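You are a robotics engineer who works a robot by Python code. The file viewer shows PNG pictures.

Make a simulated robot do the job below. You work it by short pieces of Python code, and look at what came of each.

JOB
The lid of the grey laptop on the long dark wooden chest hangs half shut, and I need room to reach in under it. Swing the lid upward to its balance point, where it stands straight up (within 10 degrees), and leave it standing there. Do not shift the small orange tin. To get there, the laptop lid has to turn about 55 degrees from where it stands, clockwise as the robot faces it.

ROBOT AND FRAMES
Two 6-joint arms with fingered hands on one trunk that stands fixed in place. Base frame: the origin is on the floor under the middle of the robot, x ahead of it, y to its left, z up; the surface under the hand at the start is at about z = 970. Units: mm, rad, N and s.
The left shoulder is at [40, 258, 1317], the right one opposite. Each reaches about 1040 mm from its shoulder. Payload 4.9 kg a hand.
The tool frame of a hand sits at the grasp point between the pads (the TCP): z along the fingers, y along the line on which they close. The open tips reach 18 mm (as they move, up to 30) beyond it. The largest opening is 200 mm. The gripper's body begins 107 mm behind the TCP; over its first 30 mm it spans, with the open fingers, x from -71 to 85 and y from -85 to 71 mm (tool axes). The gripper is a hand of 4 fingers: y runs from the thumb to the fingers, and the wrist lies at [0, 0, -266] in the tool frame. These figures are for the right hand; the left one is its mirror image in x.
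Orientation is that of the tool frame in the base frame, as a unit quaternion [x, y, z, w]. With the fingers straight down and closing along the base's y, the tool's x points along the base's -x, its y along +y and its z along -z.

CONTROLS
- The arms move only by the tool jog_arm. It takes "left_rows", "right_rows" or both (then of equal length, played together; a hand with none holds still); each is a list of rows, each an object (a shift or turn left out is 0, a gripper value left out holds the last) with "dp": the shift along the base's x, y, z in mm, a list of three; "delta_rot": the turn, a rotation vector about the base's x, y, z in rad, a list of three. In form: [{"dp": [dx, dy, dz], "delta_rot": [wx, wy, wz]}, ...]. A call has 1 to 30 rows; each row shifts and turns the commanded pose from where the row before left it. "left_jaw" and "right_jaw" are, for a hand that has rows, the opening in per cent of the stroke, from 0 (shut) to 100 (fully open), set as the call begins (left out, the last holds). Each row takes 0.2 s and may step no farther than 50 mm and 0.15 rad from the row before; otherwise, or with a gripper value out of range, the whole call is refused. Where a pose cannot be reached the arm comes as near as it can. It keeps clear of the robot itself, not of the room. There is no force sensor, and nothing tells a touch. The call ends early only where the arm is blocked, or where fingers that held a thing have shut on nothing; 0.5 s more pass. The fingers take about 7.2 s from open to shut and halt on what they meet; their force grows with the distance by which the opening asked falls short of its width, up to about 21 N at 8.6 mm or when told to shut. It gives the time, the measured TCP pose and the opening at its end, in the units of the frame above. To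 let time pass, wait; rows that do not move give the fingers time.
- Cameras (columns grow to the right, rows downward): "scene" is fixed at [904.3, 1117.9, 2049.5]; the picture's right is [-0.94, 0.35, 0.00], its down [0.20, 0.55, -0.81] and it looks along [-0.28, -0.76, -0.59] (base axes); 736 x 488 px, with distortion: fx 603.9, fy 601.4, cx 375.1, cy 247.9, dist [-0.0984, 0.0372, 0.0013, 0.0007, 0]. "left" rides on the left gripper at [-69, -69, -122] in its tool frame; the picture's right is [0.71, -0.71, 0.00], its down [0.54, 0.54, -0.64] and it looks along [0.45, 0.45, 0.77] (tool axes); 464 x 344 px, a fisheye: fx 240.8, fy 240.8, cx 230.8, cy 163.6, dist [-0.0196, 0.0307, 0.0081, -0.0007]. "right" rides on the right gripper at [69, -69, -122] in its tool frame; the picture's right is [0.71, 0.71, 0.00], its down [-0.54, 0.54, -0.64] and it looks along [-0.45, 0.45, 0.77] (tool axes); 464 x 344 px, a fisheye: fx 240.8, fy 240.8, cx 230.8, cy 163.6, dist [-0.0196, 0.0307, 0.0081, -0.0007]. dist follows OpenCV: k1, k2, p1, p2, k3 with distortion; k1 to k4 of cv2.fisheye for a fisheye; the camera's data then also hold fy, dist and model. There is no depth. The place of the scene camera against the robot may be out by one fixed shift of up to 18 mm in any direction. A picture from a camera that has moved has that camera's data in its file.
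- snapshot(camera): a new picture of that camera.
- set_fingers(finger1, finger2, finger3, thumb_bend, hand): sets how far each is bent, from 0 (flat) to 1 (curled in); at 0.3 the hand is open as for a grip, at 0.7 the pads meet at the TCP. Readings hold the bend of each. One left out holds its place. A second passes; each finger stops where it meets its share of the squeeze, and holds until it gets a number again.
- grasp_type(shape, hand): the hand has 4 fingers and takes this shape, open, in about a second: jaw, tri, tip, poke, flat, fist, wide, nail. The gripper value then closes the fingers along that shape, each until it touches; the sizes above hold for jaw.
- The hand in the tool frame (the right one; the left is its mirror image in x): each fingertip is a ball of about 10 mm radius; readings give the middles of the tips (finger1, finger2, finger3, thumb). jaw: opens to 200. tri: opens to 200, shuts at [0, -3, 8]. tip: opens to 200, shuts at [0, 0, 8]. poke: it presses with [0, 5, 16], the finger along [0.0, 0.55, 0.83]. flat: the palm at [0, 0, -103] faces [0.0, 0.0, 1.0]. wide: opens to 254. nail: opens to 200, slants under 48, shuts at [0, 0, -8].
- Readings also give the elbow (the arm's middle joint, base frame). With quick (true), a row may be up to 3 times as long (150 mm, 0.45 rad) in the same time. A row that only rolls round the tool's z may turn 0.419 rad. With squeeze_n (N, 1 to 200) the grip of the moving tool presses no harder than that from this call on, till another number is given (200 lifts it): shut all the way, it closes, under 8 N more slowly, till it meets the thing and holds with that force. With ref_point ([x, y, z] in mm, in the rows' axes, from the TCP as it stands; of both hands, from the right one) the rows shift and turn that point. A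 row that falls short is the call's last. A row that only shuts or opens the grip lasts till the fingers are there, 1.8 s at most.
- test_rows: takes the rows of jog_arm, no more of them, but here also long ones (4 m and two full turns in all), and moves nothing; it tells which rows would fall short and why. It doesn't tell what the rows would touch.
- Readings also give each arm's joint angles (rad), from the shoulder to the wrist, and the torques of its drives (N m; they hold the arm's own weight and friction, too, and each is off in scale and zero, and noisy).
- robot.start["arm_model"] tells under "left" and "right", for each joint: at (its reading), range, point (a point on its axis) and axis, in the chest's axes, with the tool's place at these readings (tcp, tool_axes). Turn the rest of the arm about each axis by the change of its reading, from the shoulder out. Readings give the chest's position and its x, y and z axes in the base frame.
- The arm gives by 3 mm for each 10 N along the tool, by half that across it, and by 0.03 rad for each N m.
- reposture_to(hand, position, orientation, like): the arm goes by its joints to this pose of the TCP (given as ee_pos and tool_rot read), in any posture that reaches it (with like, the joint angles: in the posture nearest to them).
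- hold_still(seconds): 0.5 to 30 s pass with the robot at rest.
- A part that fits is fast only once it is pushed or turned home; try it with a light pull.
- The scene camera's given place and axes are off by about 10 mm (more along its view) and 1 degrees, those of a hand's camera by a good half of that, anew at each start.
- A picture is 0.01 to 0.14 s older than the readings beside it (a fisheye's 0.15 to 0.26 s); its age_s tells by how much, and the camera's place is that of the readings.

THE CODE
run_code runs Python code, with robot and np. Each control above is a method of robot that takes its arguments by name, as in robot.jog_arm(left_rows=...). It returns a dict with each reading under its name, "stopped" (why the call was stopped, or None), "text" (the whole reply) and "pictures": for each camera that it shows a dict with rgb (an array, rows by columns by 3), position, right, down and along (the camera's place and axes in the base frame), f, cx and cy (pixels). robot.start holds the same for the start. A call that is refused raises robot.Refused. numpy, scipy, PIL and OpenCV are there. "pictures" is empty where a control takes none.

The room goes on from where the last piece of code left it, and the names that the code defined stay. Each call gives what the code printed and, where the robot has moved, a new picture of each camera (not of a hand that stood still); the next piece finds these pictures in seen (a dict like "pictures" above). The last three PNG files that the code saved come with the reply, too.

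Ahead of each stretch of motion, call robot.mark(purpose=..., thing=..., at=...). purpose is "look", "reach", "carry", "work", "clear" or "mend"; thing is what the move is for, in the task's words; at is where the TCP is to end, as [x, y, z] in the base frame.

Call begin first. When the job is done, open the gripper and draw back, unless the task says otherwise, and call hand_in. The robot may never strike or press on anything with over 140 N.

Request:
begin()

```text
The code runs in /workdir/runs/start0.
time_s: 0.0
left_ee_pos: [432.1, 662.3, 1405.6]
left_tool_rot: [0.001, 1.0, -0.001, 0.0]
left_grip_width: 199.8
left_shape: jaw
left_bend: [0.3, 0.3, 0.3, 0.3]
left_fingertips: [[-109.9, -0.3, 8.1], [0.3, 110.1, 8.5], [109.3, -0.1, 8.8], [0.0, -110.1, 7.3]]
left_joint angles: [0.017, 2.281, 0.0, 1.243, -1.709, 2.262, -2.641]
left_joint torques: [11.2, 22.7, -0.2, -8.01, 0.13, 0.35, 0.08]
left_elbow: [68.9, 540.7, 1559.5]
right_ee_pos: [444.1, -406.1, 1200.4]
right_tool_rot: [0.0, 1.0, 0.0, 0.001]
right_grip_width: 199.9
right_shape: jaw
right_bend: [0.3, 0.3, 0.3, 0.3]
right_fingertips: [[108.9, 0.3, 7.8], [0.1, 109.4, 7.8], [-109.1, -0.3, 7.2], [0.3, -110.0, 8.6]]
right_joint angles: [-0.024, 2.395, 0.0, 2.054, -1.223, 1.421, 1.511]
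right_joint torques: [17.84, 19.55, 0.64, -8.49, -0.12, 0.11, -0.11]
right_elbow: [78.3, -511.0, 1589.4]
chest position: [-0.5, -0.3, 1316.3]
chest axes: [[1.0, 0.0, 0.0], [0.0, 1.0, 0.0], [0.0, 0.0, 1.0]]
at 0 s; pictures: scene, right, left
```

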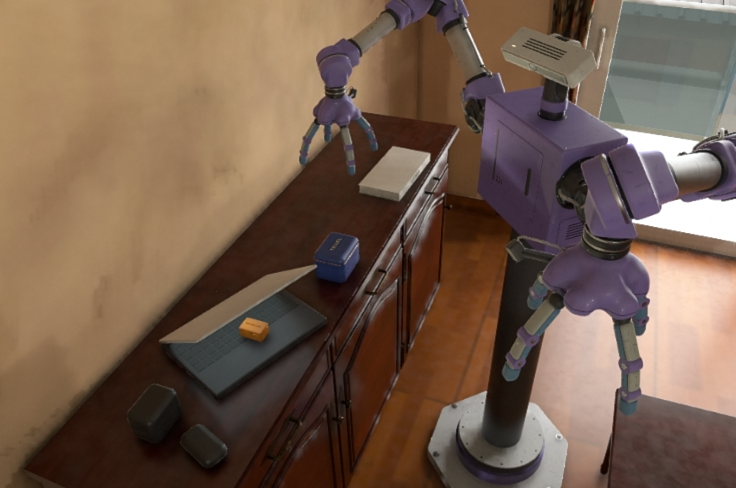

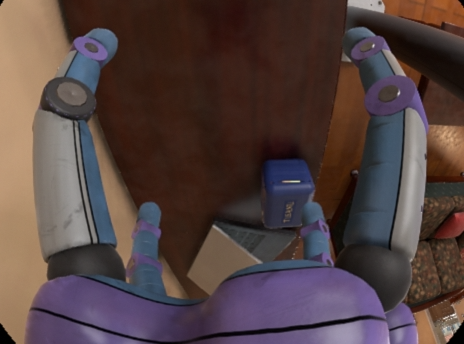

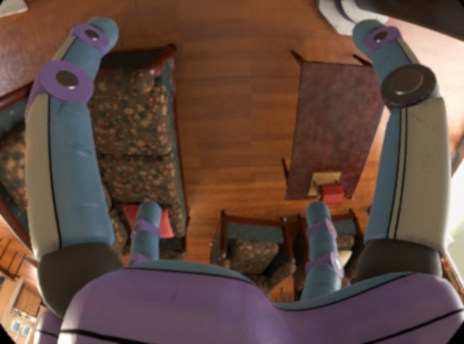

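```python
from PIL import Image
import cv2, json
S=robot.start
print(S.keys())
for k,p in S['pictures'].items():
    print(k,{a:b for a,b in p.items() if a!='rgb'})
print(S['arm_model'])
im=Image.fromarray(S['pictures']['scene']['rgb'])
im.save('scene0.png')
im.crop((140,220,380,420)).resize((1440,1200),Image.BICUBIC).save('a.png')
im.resize((1472,976),Image.BICUBIC).save('b.png')
Image.fromarray(S['pictures']['right']['rgb']).crop((160,140,360,310)).resize((1200,1020),Image.BICUBIC).save('c.png')
```

```text
dict_keys(['stopped', 'text', 'time_s', 'left_ee_pos', 'left_tool_rot', 'left_grip_width', 'left_shape', 'left_bend', 'left_fingertips', 'left_joint angles', 'left_joint torques', 'left_elbow', 'right_ee_pos', 'right_tool_rot', 'right_grip_width', 'right_shape', 'right_bend', 'right_fingertips', 'right_joint angles', 'right_joint torques', 'right_elbow', 'chest position', 'chest axes', 'pictures', 'arm_model'])
scene {'position': array([ 904.3, 1117.9, 2049.5]), 'right': array([-0.9375,  0.3479,  0.    ]), 'down': array([ 0.2048,  0.5518, -0.8084]), 'along': array([-0.2812, -0.7579, -0.5886]), 'f': 603.9, 'cx': 375.1, 'cy': 247.9, 'fy': 601.4, 'dist': array([-0.0984,  0.0372,  0.0013,  0.0007,  0.    ]), 'model': 'radial', 'age_s': 0.131}
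right {'position': array([ 374.4, -473.3, 1322.4]), 'right': array([-7.055e-01,  7.087e-01,  2.000e-04]), 'down': array([0.5426, 0.54  , 0.6434]), 'along': array([ 0.4558,  0.454 , -0.7655]), 'f': 240.8, 'cx': 230.8, 'cy': 163.6, 'fy': 240.8, 'dist': array([-0.0196,  0.0307,  0.0081, -0.0007]), 'model': 'fisheye', 'age_s': 0.184}
left {'position': array([ 502. ,  595.3, 1527.4]), 'right': array([-7.065e-01, -7.077e-01, -7.000e-04]), 'down': array([-0.543 ,  0.5414,  0.642 ]), 'along': array([-0.4539,  0.4539, -0.7667]), 'f': 240.8, 'cx': 230.8, 'cy': 163.6, 'fy': 240.8, 'dist': array([-0.0196,  0.0307,  0.0081, -0.0007]), 'model': 'fisheye', 'age_s': 0.209}
{'left': {'at': [0.01798, 2.2808, 0.0, 1.24198, -1.7078, 2.26107, -2.64051], 'range': [[-1.15192, 2.96706], [-0.40143, 2.56563], [0.0, 0.0], [0.03491, 2.51327], [-2.86234, 2.86234], [-2.86234, 2.86234], [-3.00197, 3.00197]], 'point': [[40.0, 181.6, 0.0], [40.0, 258.1, 0.0], [38.7, 343.0, 73.0], [68.4, 541.1, 243.8], [177.4, 595.8, 292.8], [432.4, 662.1, 354.3], [432.4, 662.1, 299.3]], 'axis': [[0.0, -1.0, 0.0], [0.9998, 0.0, 0.0179], [0.0, 0.0, 0.0], [0.0136, 0.6518, -0.7583], [-0.9425, -0.245, -0.2275], [-0.7595, 0.4161, 0.5], [-0.0002, 0.0, 1.0]], 'slides': [False, False, False, False, False, False, False], 'tcp': [432.5, 662.1, 88.6], 'tool_axes': [[-1.0, 0.0001, -0.0002], [0.0001, 1.0, 0.0], [0.0002, 0.0, -1.0]]}, 'right': {'at': [-0.02356, 2.39424, 0.0, 2.05478, -1.22313, 1.42052, 1.5118], 'range': [[-1.15192, 2.96706], [-0.40143, 2.56563], [0.0, 0.0], [0.03491, 2.51327], [-2.86234, 2.86234], [-2.86234, 2.86234], [-3.00197, 3.00197]], 'point': [[40.0, -181.7, 0.0], [40.0, -258.1, 0.0], [41.9, -334.2, 82.1], [79.2, -511.8, 272.8], [206.6, -491.2, 247.6], [443.8, -405.6, 149.7], [443.8, -405.6, 94.7]], 'axis': [[0.0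, -1.0, 0.0], [-0.9997, 0.0, 0.0236], [0.0, 0.0, 0.0], [0.016, 0.7335, 0.6796], [0.8768, 0.3163, -0.3621], [0.0521, 0.8644, -0.5001], [0.0004, 0.0, -1.0]], 'slides': [False, False, False, False, False, False, False], 'tcp': [443.9, -405.6, -116.0], 'tool_axes': [[-1.0, 0.001, -0.0004], [0.001, 1.0, 0.0], [0.0004, 0.0, -1.0]]}}
at 0 s; pictures: a.png, b.png, c.png
```

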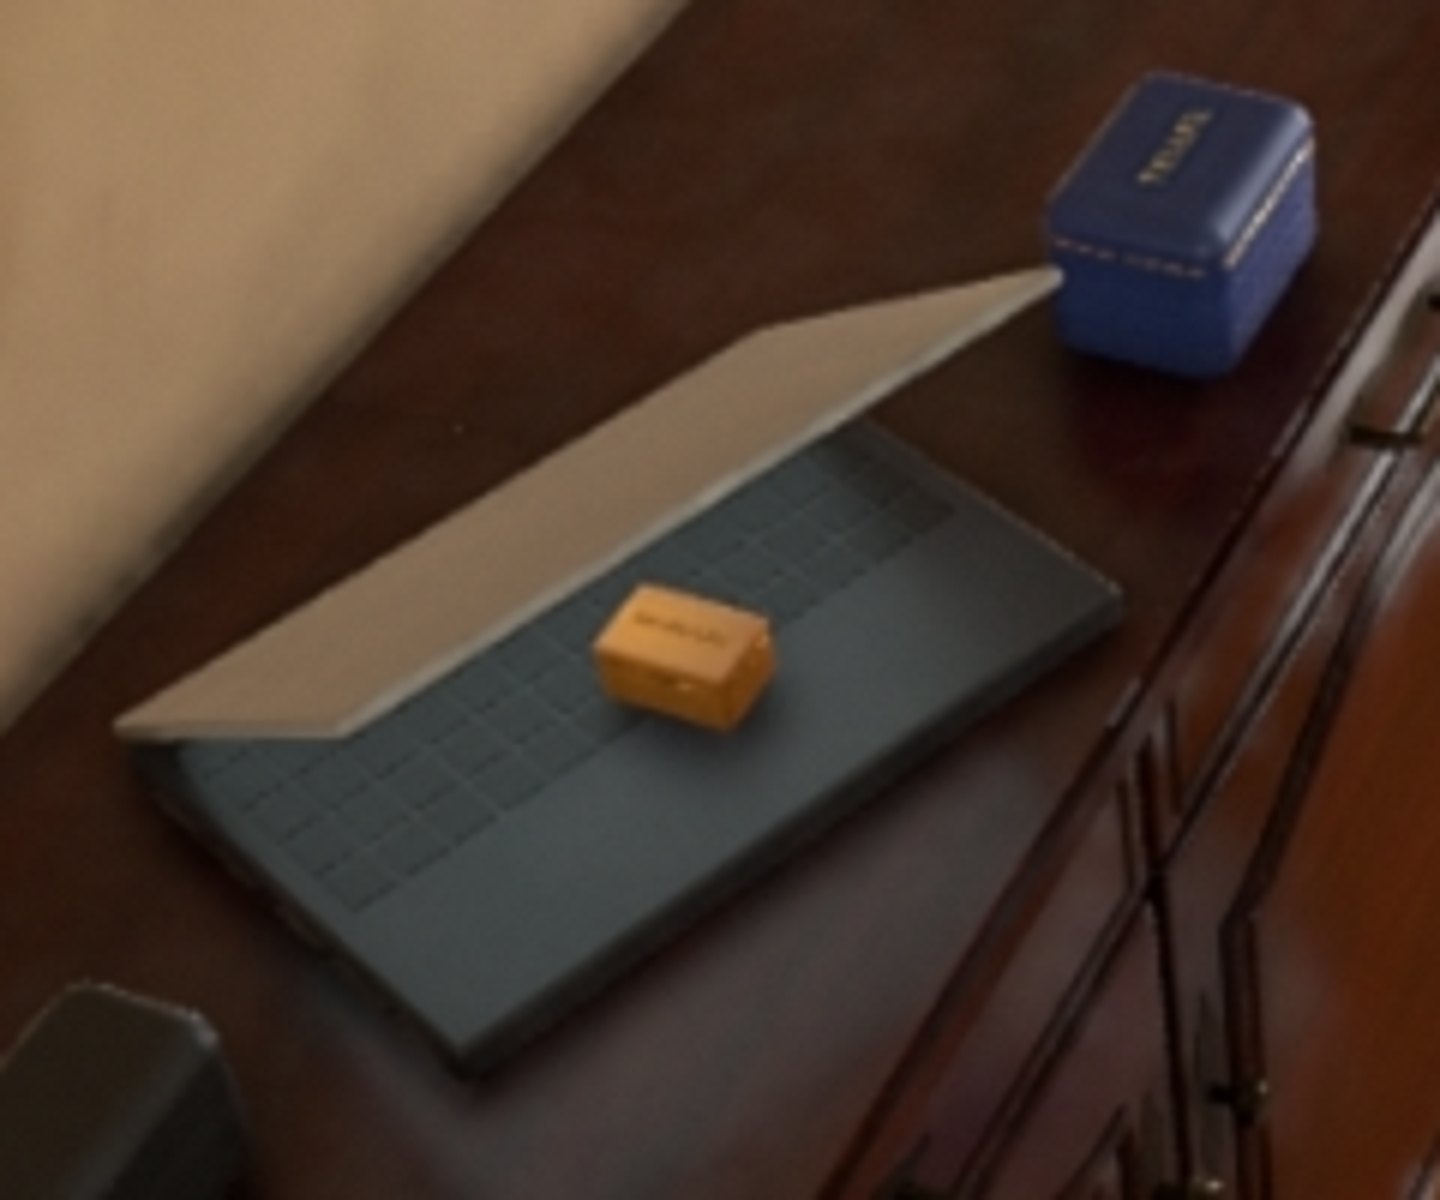

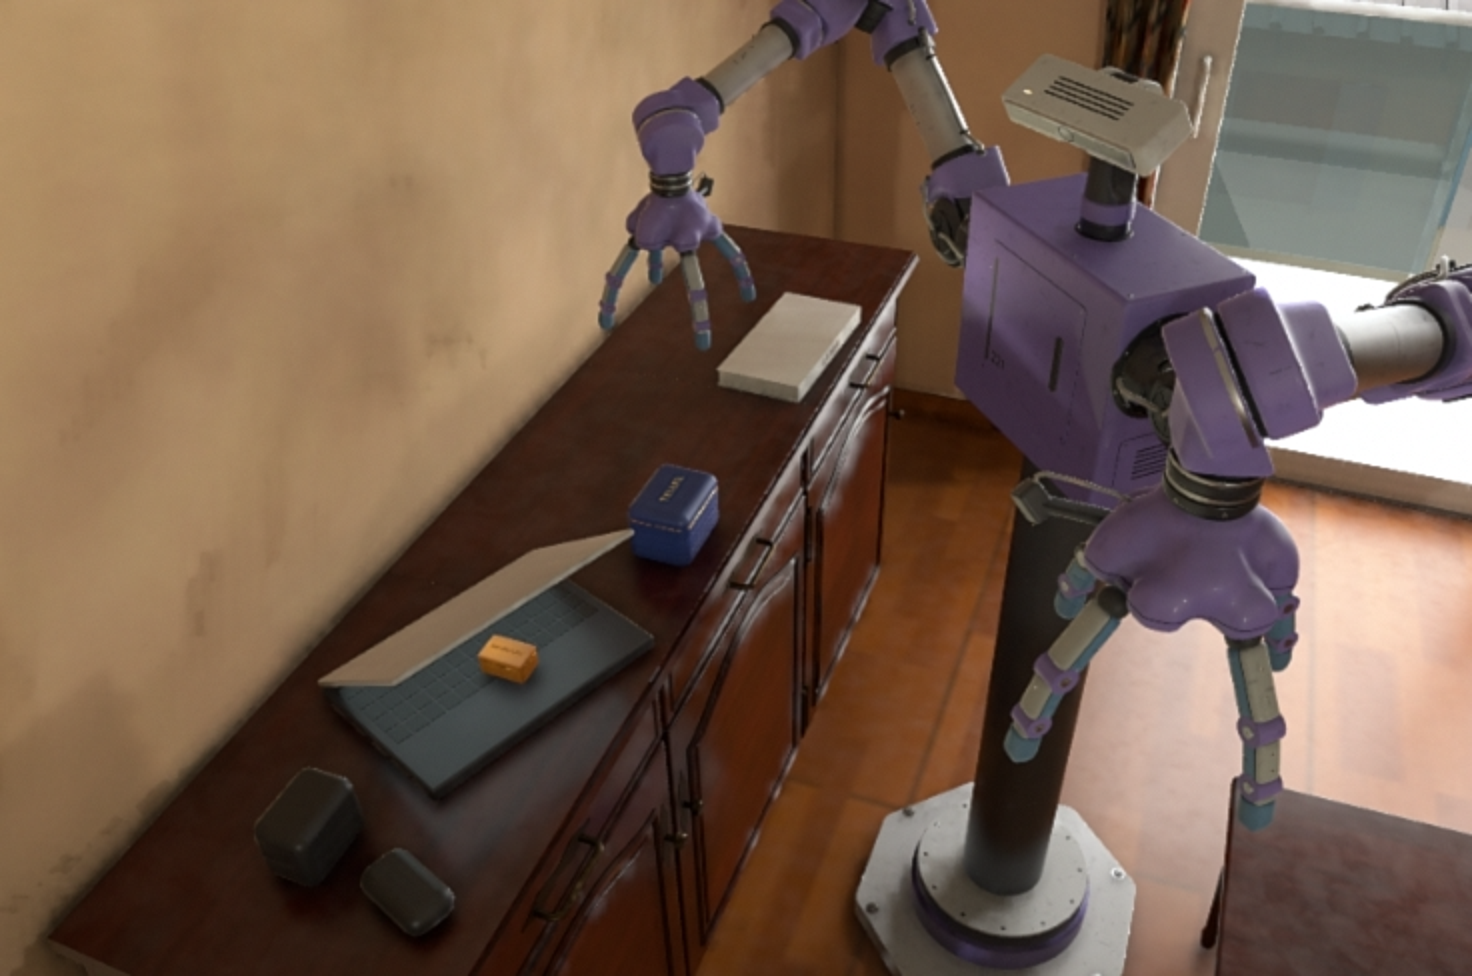

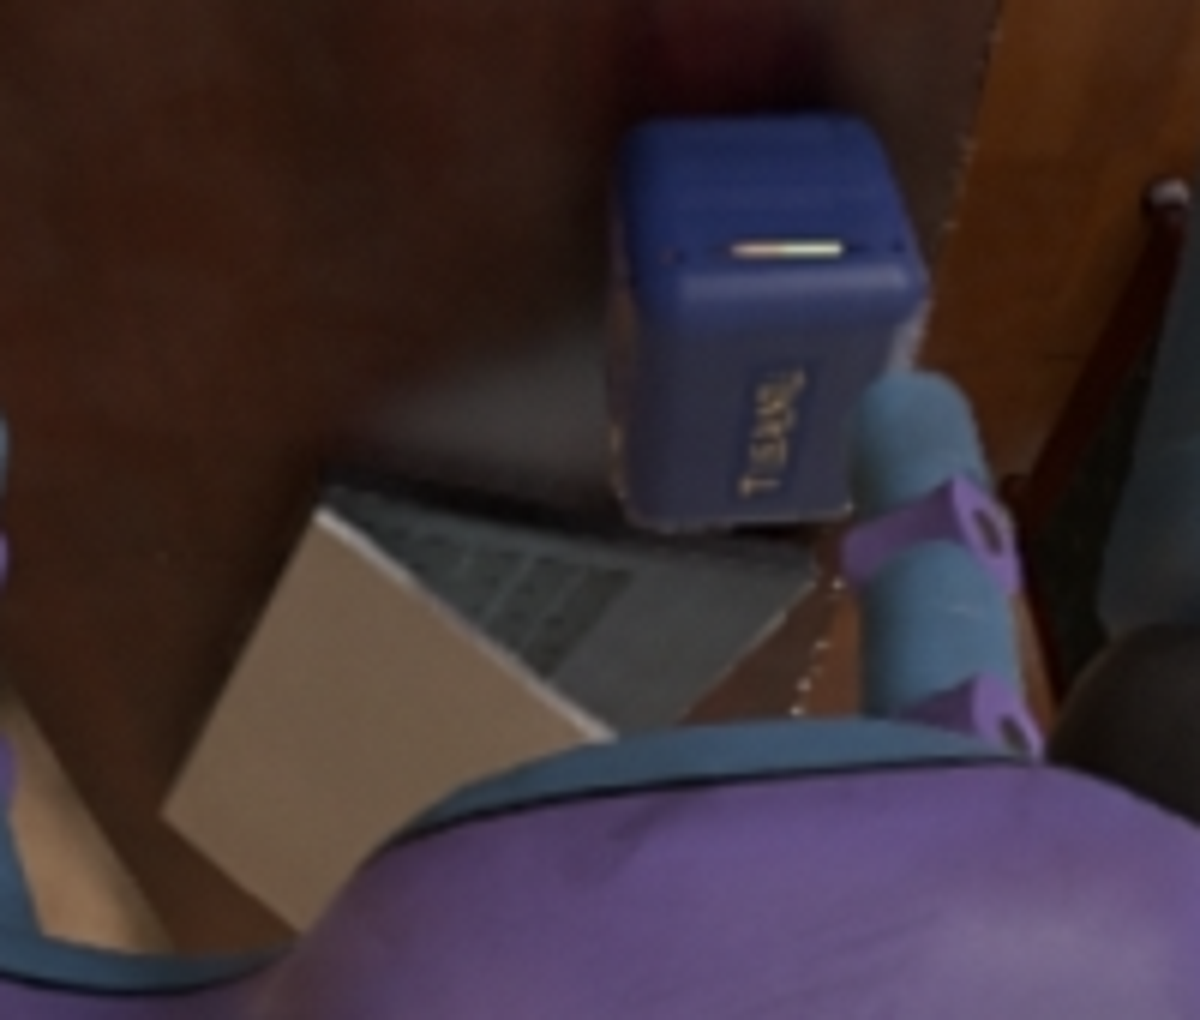

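```python
from scipy.spatial.transform import Rotation as R
from scipy.optimize import least_squares
np.set_printoptions(precision=3,suppress=True,linewidth=150)
def KK(c): return np.array([[c['f'],0,c['cx']],[0,c.get('fy',c['f']),c['cy']],[0,0,1.]])
def RC(c):
    M=np.array([c['right'],c['down'],c['along']],float)
    u,s,v=np.linalg.svd(M); return u@v
def ray(c,uv):
    p=np.array(uv,float).reshape(-1,1,2)
    if c['model']=='fisheye': n=cv2.fisheye.undistortPoints(p,KK(c),np.array(c['dist'],float))
    else: n=cv2.undistortPoints(p,KK(c),np.array(c['dist'],float))
    n=n.reshape(-1,2); d=np.c_[n,np.ones(len(n))]@RC(c)
    d/=np.linalg.norm(d,axis=1)[:,None]
    return d.squeeze()
def proj(c,P):
    P=np.array(P,float).reshape(-1,3); Q=(P-c['position'])@RC(c).T
    if c['model']=='fisheye':
        r=np.hypot(Q[:,0],Q[:,1]); th=np.arctan2(r,Q[:,2]); k=c['dist']
        td=th*(1+k[0]*th**2+k[1]*th**4+k[2]*th**6+k[3]*th**8)
        return np.c_[c['cx']+c['f']*td*Q[:,0]/r,c['cy']+c['fy']*td*Q[:,1]/r].squeeze()
    return cv2.projectPoints(Q,np.zeros(3),np.zeros(3),KK(c),np.array(c['dist'],float))[0].reshape(-1,2).squeeze()
def onz(c,uv,z):
    d=ray(c,uv); return c['position']+d*(z-c['position'][2])/d[2]
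def tri(obs):
    A=np.zeros((3,3));b=np.zeros(3)
    for c,uv in obs:
        d=ray(c,uv);M=np.eye(3)-np.outer(d,d);A+=M;b+=M@c['position']
    P=np.linalg.solve(A,b)
    return P,[np.linalg.norm(np.cross(P-c['position'],ray(c,uv))) for c,uv in obs]
sc=S['pictures']['scene'];rc=S['pictures']['right'];lc=S['pictures']['left']
a=lambda x,y:(140+(x+.5)/6-.5,220+(y+.5)/6-.5)
b=lambda x,y:((x+.5)/2-.5,(y+.5)/2-.5)
c_=lambda x,y:(160+(x+.5)/6-.5,140+(y+.5)/6-.5)
print('lid hinge R',tri([(sc,a(762,330)),(rc,c_(316,515))]))
print('lid hinge L',tri([(sc,a(113,722)),(rc,c_(162,815))]))
print('base front R',tri([(sc,a(1120,592)),(rc,c_(815,580))]))
for n,uv in dict(fr=a(1120,592),fl=a(462,1050),bl=a(135,765)).items(): print(n,onz(sc,uv,985))
for n,uv in dict(fr=a(1120,622),fl=a(468,1082)).items(): print(n,onz(sc,uv,970))
for uv in [b(918,254),b(725,225),b(50,938),b(480,960),b(670,670),b(330,635)]: print('chest',onz(sc,uv,970))
print('tin',onz(sc,a(685,635),1010))
print('blue',[onz(sc,a(*u),1040) for u in [(1150,72),(1312,110),(1225,255),(1045,215)]])
print('blue b',[onz(sc,a(*u),970) for u in [(1060,345),(1210,380),(1318,240)]])
print('black',onz(sc,b(305,810),1030),onz(sc,b(408,885),1000))
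for h in ['left','right']:
    Rm=R.from_quat(S[h+'_tool_rot']).as_matrix()
    T=np.array(S[h+'_fingertips'])@Rm.T+S[h+'_ee_pos']
    print(h,T,proj(sc,T)*2+.5)
```

```text
lid hinge R (array([ 726.44 , -193.361, 1013.028]), [np.float64(9.765788643439754), np.float64(9.765788643439846)])
lid hinge L (array([1031.84 ,  -41.703, 1002.548]), [np.float64(10.436462996489361), np.float64(10.436462996489318)])
base front R (array([624.365,   7.706, 997.496]), [np.float64(1.0130382753707243), np.float64(1.0130382753707237)])
fr [621.938  -6.025 985.   ]
fl [929.24  153.074 985.   ]
bl [1034.728  -44.453  985.   ]
fr [623.457  -3.518 970.   ]
fl [929.848 156.008 970.   ]
chest [-248.156 -969.856  970.   ]
chest [   84.752 -1254.88    970.   ]
chest [1342.395  206.614  970.   ]
chest [920.06 377.91 970.  ]
chest [615.441  44.836 970.   ]
chest [1020.703 -172.559  970.   ]
tin [ 806.489  -16.708 1010.   ]
blue [array([ 514.743, -304.098, 1040.   ]), array([ 450.662, -245.444, 1040.   ]), array([ 526.008, -149.588, 1040.   ]), array([ 595.208, -208.087, 1040.   ])]
blue b [array([ 595.151, -197.487,  970.   ]), array([ 536.28 , -147.706,  970.   ]), array([ 452.992, -233.159,  970.   ])]
black [1064.185  175.839 1030.   ] [ 974.075  285.945 1000.   ]
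left [[ 541.999  661.764 1397.501]
 [ 432.02   772.383 1396.88 ]
 [ 322.8    662.401 1396.8  ]
 [ 431.88   552.186 1398.52 ]] [[1011.348  784.881]
 [1240.077  859.434]
 [1264.199  704.444]
 [1063.113  644.723]]
right [[ 335.216 -405.8   1192.382]
 [ 444.016 -296.7   1192.6  ]
 [ 553.214 -406.4   1193.418]
 [ 443.817 -516.1   1191.799]] [[753.01  321.923]
 [707.884 368.095]
 [612.994 345.642]
 [662.863 302.689]]
at 0 s; pictures: none, as the robot has not moved
```

```python
from PIL import ImageDraw
def avg(cam,n=6):
    ps=[robot.snapshot(camera=cam)['pictures'][cam] for i in range(n)]
    p=dict(ps[-1]);p['rgb']=np.mean([q['rgb'].astype(float) for q in ps],0).round().astype(np.uint8);return p
def crop(c,box,s,fn,pts=None,gamma=1.0,lines=None):
    arr=(255*(c['rgb']/255.)**gamma).astype(np.uint8)
    im=Image.fromarray(arr).crop(box).resize(((box[2]-box[0])*s,(box[3]-box[1])*s),Image.BICUBIC)
    d=ImageDraw.Draw(im)
    f=lambda u:((u[0]-box[0]+.5)*s-.5,(u[1]-box[1]+.5)*s-.5)
    if pts is not None:
        for u in np.array(pts).reshape(-1,2):
            x,y=f(u);d.ellipse([x-3,y-3,x+3,y+3],outline=(255,0,0))
    if lines is not None:
        for L in lines: d.line([f(u) for u in L],fill=(0,255,0))
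    im.save(fn)
    return lambda x,y:(box[0]+(x+.5)/s-.5,box[1]+(y+.5)/s-.5)
sc=avg('scene',4)
f1=crop(sc,(285,75,395,185),10,'a.png',gamma=.8)
f2=crop(sc,(485,220,675,425),6,'b.png',gamma=.8)
f3=crop(sc,(415,375,585,488),8,'c.png',gamma=.8)
```

```text
at 0 s; pictures: a.png, b.png, c.png
```

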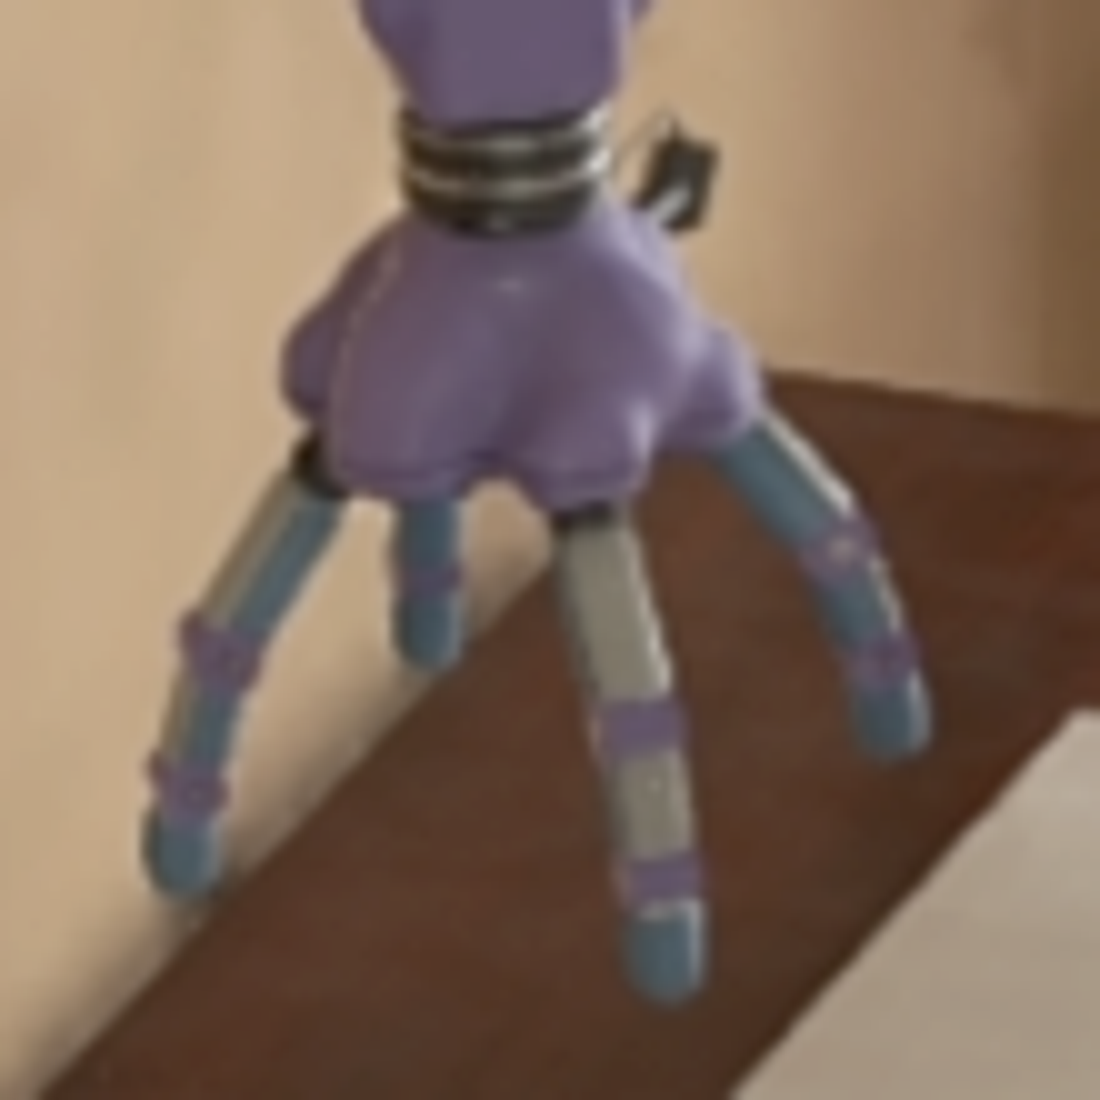

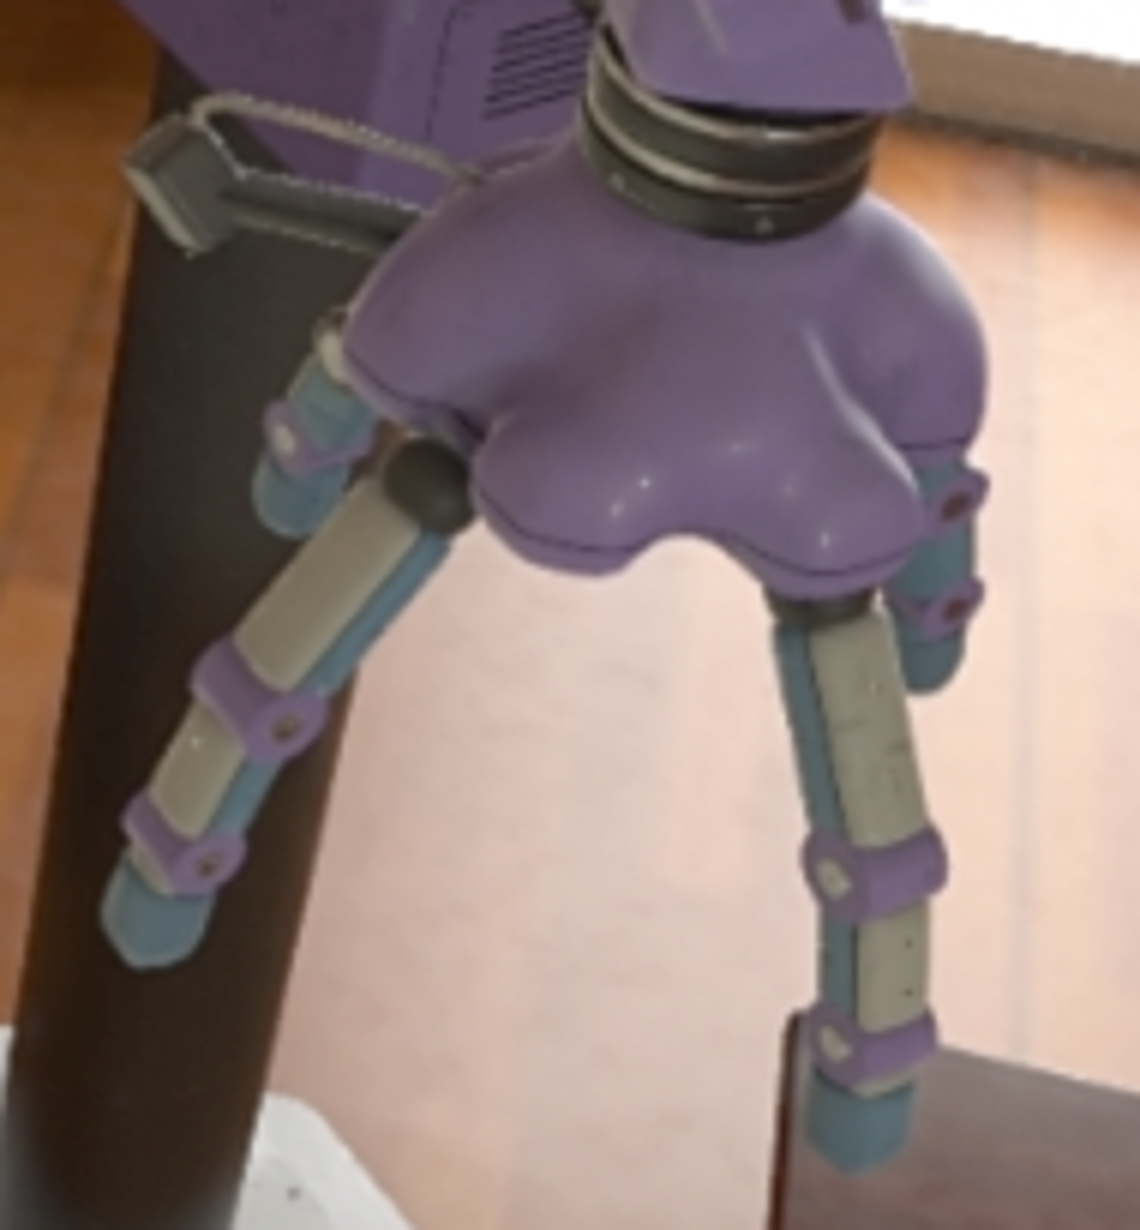

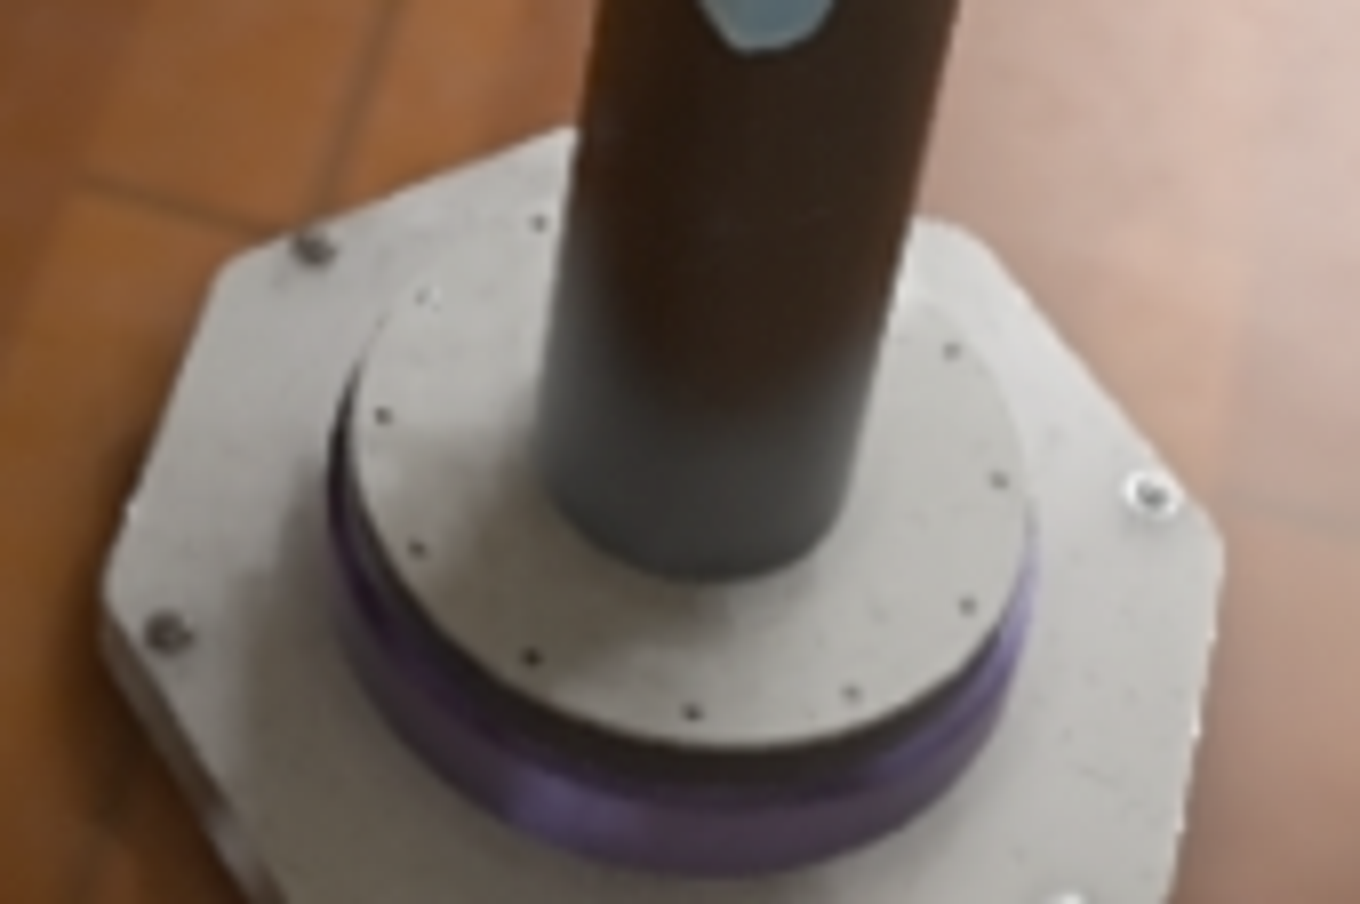

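```python
def tips(r,h):
    Rm=R.from_quat(r[h+'_tool_rot']).as_matrix()
    return np.array(r[h+'_fingertips'])@Rm.T+r[h+'_ee_pos']
calP=np.vstack([tips(S,'right'),tips(S,'left')])
calU=np.array([f1(892,727),f1(666,964),f1(181,860),f1(428,635),f2(152,920),f2(858,1125),f2(925,655),f2(295,497)])
def adj(c,x):
    c=dict(c);M=RC(c)@R.from_rotvec(x[3:6]).as_matrix().T
    c['right'],c['down'],c['along']=M;c['position']=c['position']+x[:3];return c
def res(x): return np.r_[(proj(adj(sc,x),calP)-calU).ravel()/.7,x[:3]/12,x[3:]/.015]
o=least_squares(res,np.zeros(6));print(o.x,o.fun)
scx=o.x;sc1=adj(sc,scx)
print('lid hinge R',tri([(sc1,a(762,330)),(rc,c_(316,515))]))
print('lid hinge L',tri([(sc1,a(113,722)),(rc,c_(162,815))]))
print('base front R',tri([(sc1,a(1120,592)),(rc,c_(815,580))]))
for n,uv in dict(fr=a(1120,592),fl=a(462,1050),bl=a(135,765)).items(): print(n,onz(sc1,uv,988))
for n,uv in dict(fr=a(1120,622),fl=a(468,1082)).items(): print(n,onz(sc1,uv,970))
print([onz(sc1,f3(690,445),z) for z in (100,150,200)])
rc=avg('right',4)
g1=crop(sc,(150,310,240,405),12,'a.png',gamma=.6)
g2=crop(sc,(250,250,340,340),12,'b.png',gamma=.6)
g3=crop(rc,(0,0,464,344),3,'c.png',gamma=.7,pts=proj(rc,tips(S,'right')))
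```

```text
[ -5.156  -4.132 -22.973   0.004  -0.026  -0.015] [-0.549 -0.416 -0.085 -0.584  0.311  0.184  0.335  0.845  0.089 -0.136  0.205  0.425 -1.375  0.618  1.105 -0.871 -0.43  -0.344 -1.914  0.28  -1.706
 -0.977]
lid hinge R (array([ 736.041, -177.778,  996.188]), [np.float64(2.729795075121781), np.float64(2.7297950751221483)])
lid hinge L (array([1038.132,  -32.371,  994.122]), [np.float64(4.756661312061043), np.float64(4.756661312061353)])
base front R (array([635.559,  31.155, 981.749]), [np.float64(0.16828368149983403), np.float64(0.16828368149994266)])
fr [637.283  37.543 988.   ]
fl [936.209 179.257 988.   ]
bl [1036.195  -16.286  988.   ]
fr [638.27   36.349 970.   ]
fl [937.339 179.115 970.   ]
[array([-12.525, -34.315, 100.   ]), array([ 11.136,  -4.518, 150.   ]), array([ 34.797,  25.278, 200.   ])]
at 0 s; pictures: a.png, b.png, c.png
```

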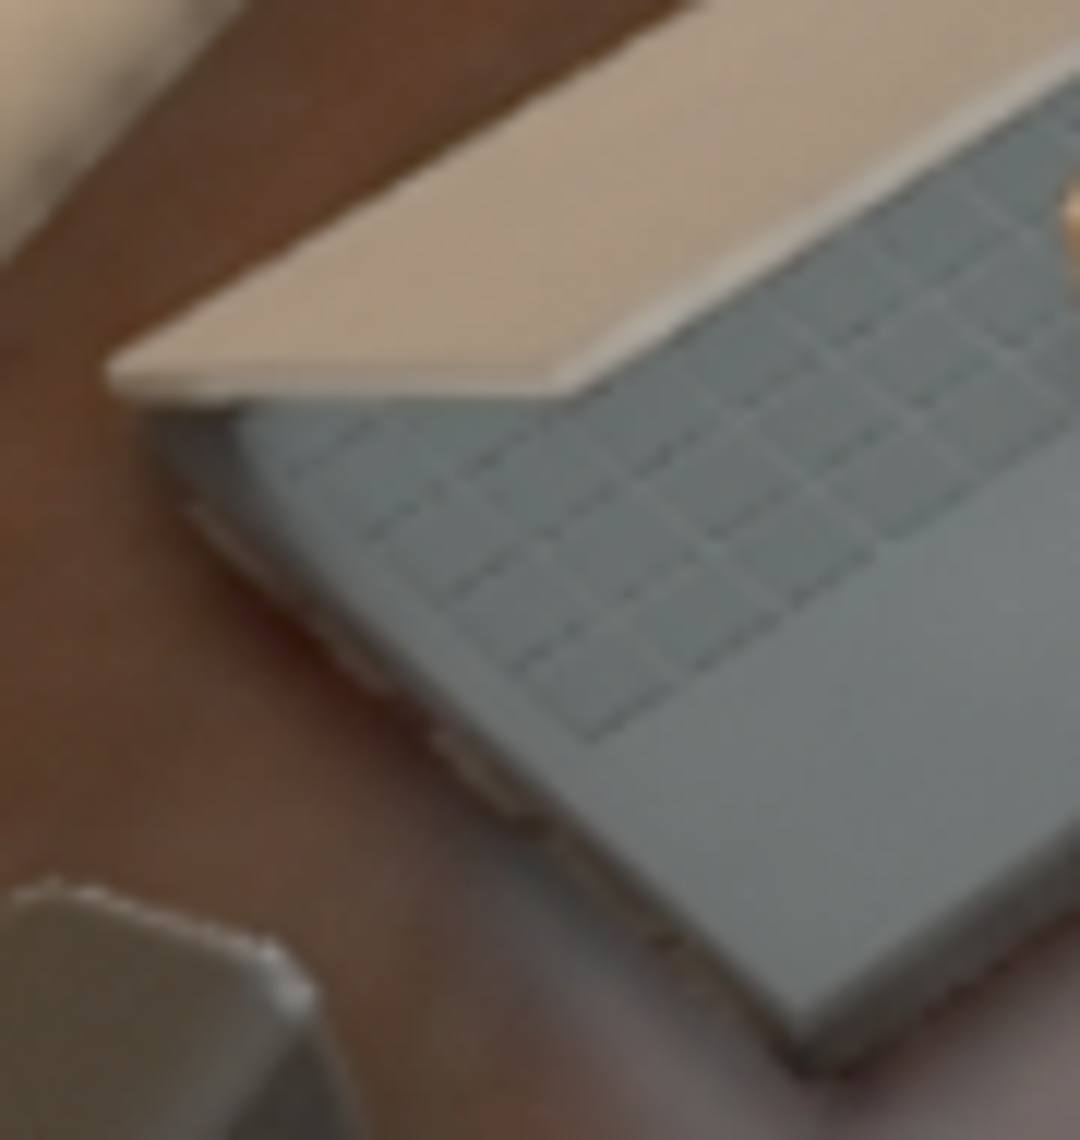

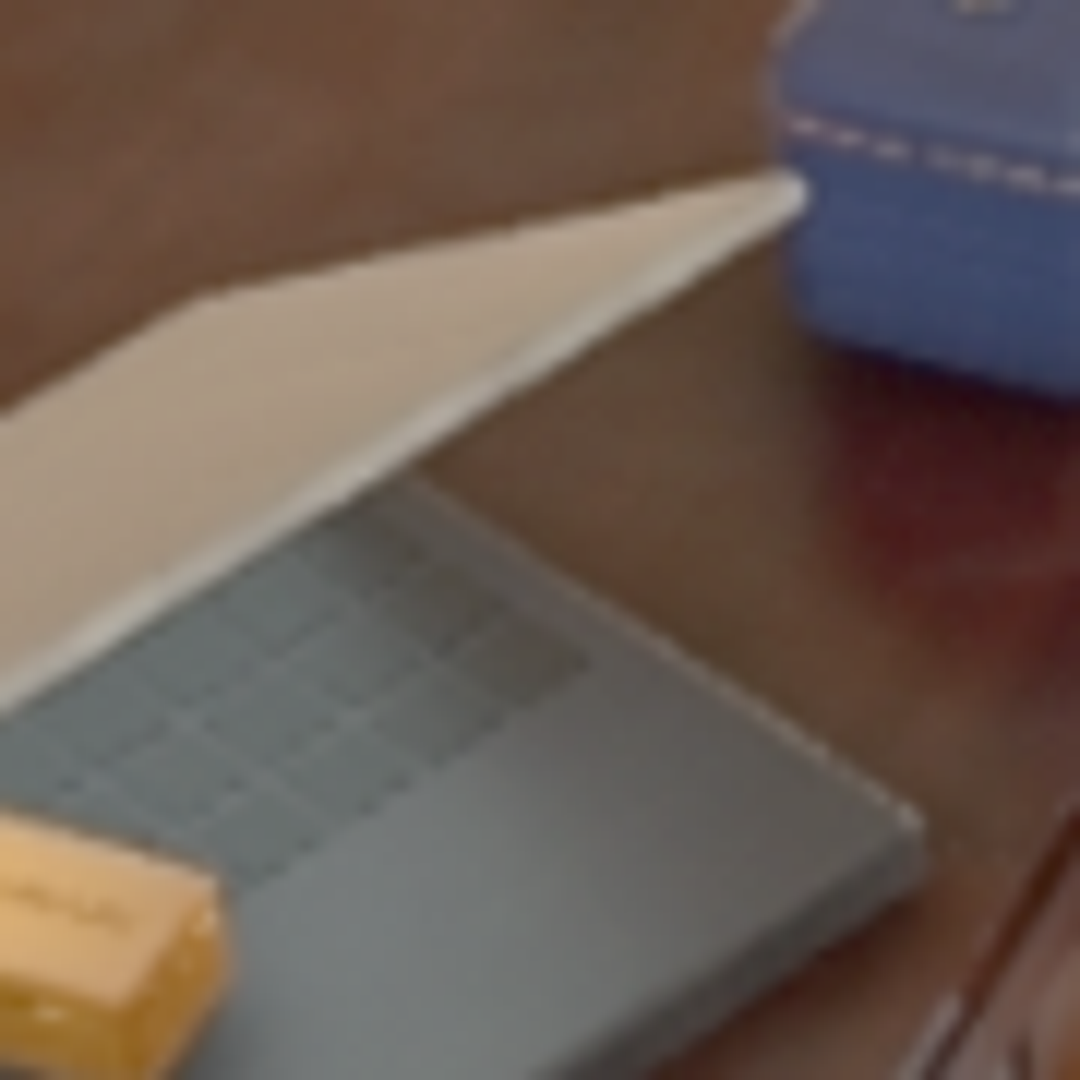

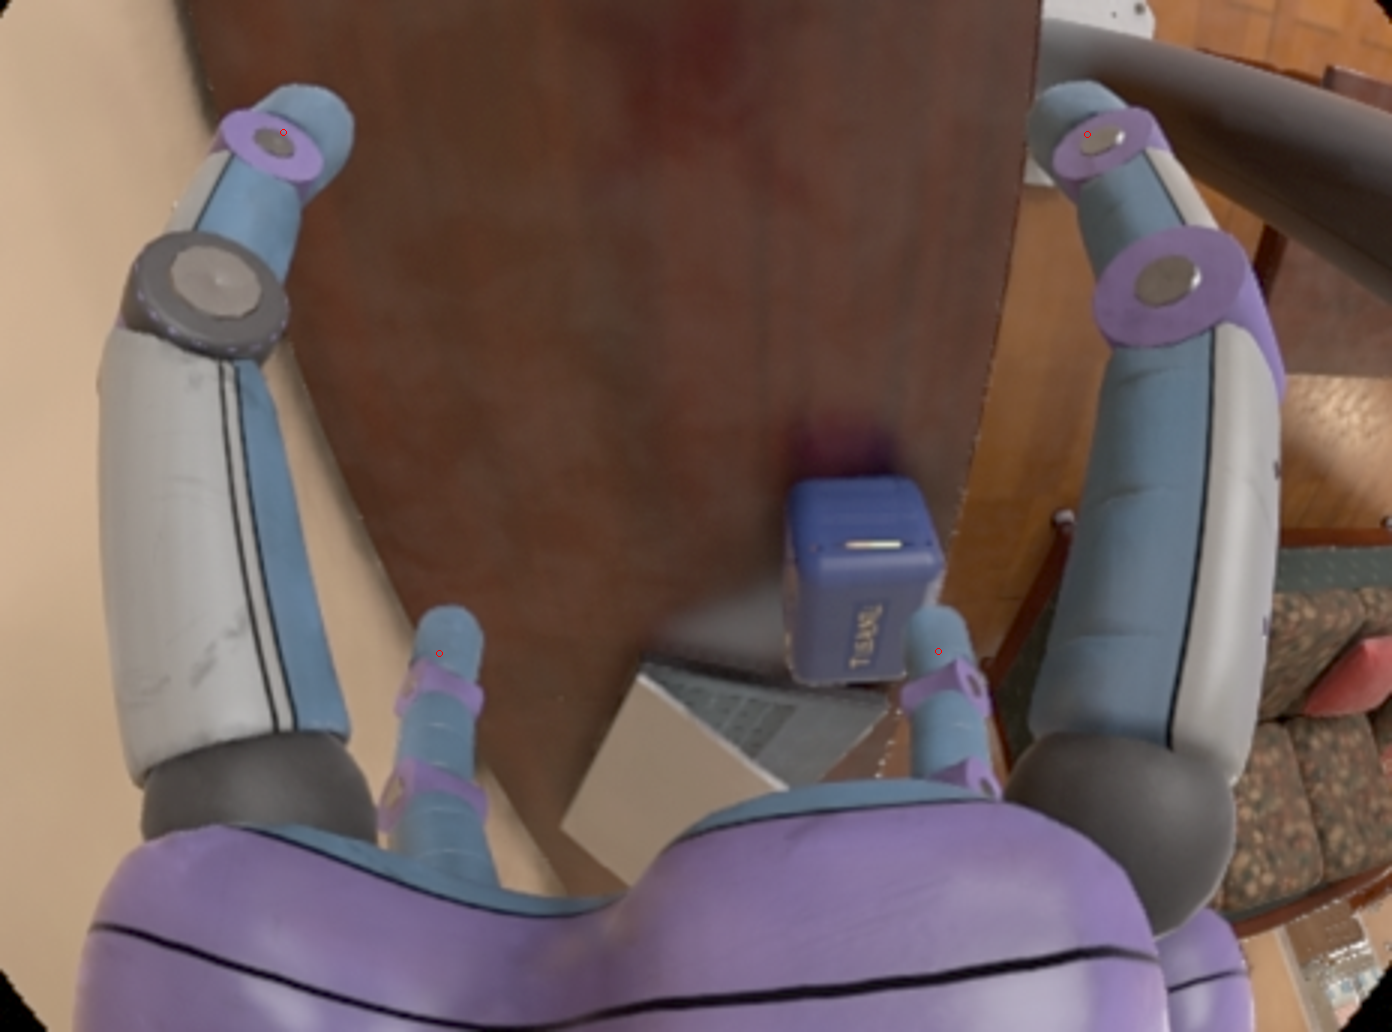

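```python
# laptop params: hinge mid x,y ; z of base top ; yaw ; W ; D ; lid thickness ; base thickness ; theta
def frame(L):
    u=np.array([np.cos(L[3]),np.sin(L[3]),0]);n=np.array([-u[1],u[0],0]);return np.array(L[:3]),u,n,np.array([0,0,1.])
def lidpt(L,th,s,r,t):
    H,u,n,z=frame(L);return H+s*u+r*(np.cos(th)*n+np.sin(th)*z)+t*(-np.sin(th)*n+np.cos(th)*z)
def basept(L,s,r,t): return lidpt(L,0,s,r,t)
def named(L,th):
    W,D,t,tb=L[4:8];o={}
    for k,s in (('N',-W/2),('F',W/2)):
        o['ho'+k]=lidpt(L,th,s,0,t);o['to'+k]=lidpt(L,th,s,D,t);o['ti'+k]=lidpt(L,th,s,D,0)
        o['bt'+k]=basept(L,s,D,0);o['bb'+k]=basept(L,s,D,-tb);o['rb'+k]=basept(L,s,0,-tb);o['rt'+k]=basept(L,s,0,0)
    return o
obs_s=dict(hoF=g1(100,366),toF=g1(553,372),tiF=g1(572,399),btF=g1(803,1025),bbF=g1(815,1085),hoN=g2(200,298),toN=g2(790,168),tiN=g2(812,203),btN=g2(925,822),bbN=g2(925,885))
obs_r=dict(hoN=c_(314,516),hoF=c_(160,815),btN=c_(822,578),rbN=c_(325,465))
tipU=np.array([g3(1080,131),g3(937,639),g3(449,641),g3(303,135)])
def res(x):
    L=x[:9];cs=adj(sc,x[9:15]);cr=adj(rc,x[15:21]);N=named(L,L[8])
    r=[(proj(cs,calP)-calU).ravel()/.8,x[9:12]/12,x[12:15]/.015,x[15:18]/4,x[18:21]/.008,[(L[2]-L[7]-970)/5]]
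    r+=[(proj(cs,N[k])-v)/.5 for k,v in obs_s.items()]+[(proj(cr,N[k])-v)/.7 for k,v in obs_r.items()]
    r+=[(proj(cr,tips(S,'right'))-tipU).ravel()/2.5]
    return np.concatenate(r)
x0=np.r_[887,-105,988,.445,335,230,7,18,.61,scx,np.zeros(6)]
o=least_squares(res,x0,x_scale='jac');X=o.x;L=X[:9].copy()
print(X,np.degrees(L[[3,8]]));print(o.fun);print(np.sqrt(np.diag(np.linalg.inv(o.jac.T@o.jac))))
sc1=adj(sc,X[9:15]);rc1=adj(rc,X[15:21])
def wire(c,L,th):
    N=named(L,th);E=[('hoN','hoF'),('hoN','toN'),('hoF','toF'),('toN','toF'),('tiN','tiF'),('btN','btF'),('bbN','bbF'),('rtN','btN'),('rtF','btF'),('rtN','tiN'),('rtF','tiF')]
    return [proj(c,np.linspace(N[p],N[q],15)) for p,q in E]
crop(sc1,(140,220,380,420),6,'a.png',gamma=.7,lines=wire(sc1,L,L[8]))
crop(rc1,(160,140,360,310),6,'b.png',gamma=.7,lines=wire(rc1,L,L[8]))
print(named(L,L[8]))
print('tin',onz(sc1,a(685,635),L[2]+25))
print('wall',[onz(sc1,uv,970) for uv in (b(50,938),b(330,635),b(600,350))])
print('black',onz(sc1,b(305,810),1040),onz(sc1,b(408,885),1000))
```

```text
[882.194 -88.053 990.865   0.475 339.372 235.389   5.94   20.039   0.592  14.72   -1.139 -35.061   0.005   0.006  -0.01    1.287  -4.142   4.727
   0.013   0.007   0.015] [27.193 33.936]
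[-0.392  0.954 -0.257 -0.527  0.216 -1.367  0.548  0.597  0.919 -2.567 -0.202  0.49  -1.659  3.191  1.843 -0.591  1.227 -0.095 -2.922  0.355  0.424
 -0.664  0.322 -1.036  1.182  1.665  0.856  1.93   0.165 -1.564 -0.734 -1.796 -0.987 -2.291 -0.556  1.774 -1.13   2.598  0.847  0.407 -0.126 -3.382
  4.898 -4.921  3.452  4.045 -3.426  4.668 -2.165 -0.199 -1.295  0.747  0.901  1.753  1.042 -0.417 -0.632 -0.258  1.298 -1.004  0.19  -1.097  0.217
 -0.519 -0.927]
[1.608 2.591 2.164 0.004 1.253 1.571 0.935 1.353 0.004 3.981 1.358 3.976 0.002 0.003 0.002 1.28  1.351 1.583 0.006 0.005 0.004]
{'hoN': array([ 732.778, -168.547,  995.793]), 'toN': array([ 643.532,    5.161, 1127.203]), 'tiN': array([ 642.017,    8.111, 1122.275]), 'btN': array([623.693,  43.775, 990.865]), 'bbN': array([623.693,  43.775, 970.826]), 'rbN': array([ 731.263, -165.597,  970.826]), 'rtN': array([ 731.263, -165.597,  990.865]), 'hoF': array([1034.64 ,  -13.459,  995.793]), 'toF': array([ 945.394,  160.249, 1127.203]), 'tiF': array([ 943.879,  163.199, 1122.275]), 'btF': array([925.555, 198.863, 990.865]), 'bbF': array([925.555, 198.863, 970.826]), 'rbF': array([1033.125,  -10.509,  970.826]), 'rtF': array([1033.125,  -10.509,  990.865])}
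tin [ 808.425   38.708 1015.865]
wall [array([1324.586,  242.641,  970.   ]), array([1011.903, -118.618,  970.   ]), array([ 494.277, -713.307,  970.   ])]
black [1055.861  225.309 1040.   ] [ 971.759  321.055 1000.   ]
at 0 s; pictures: a.png, b.png
```

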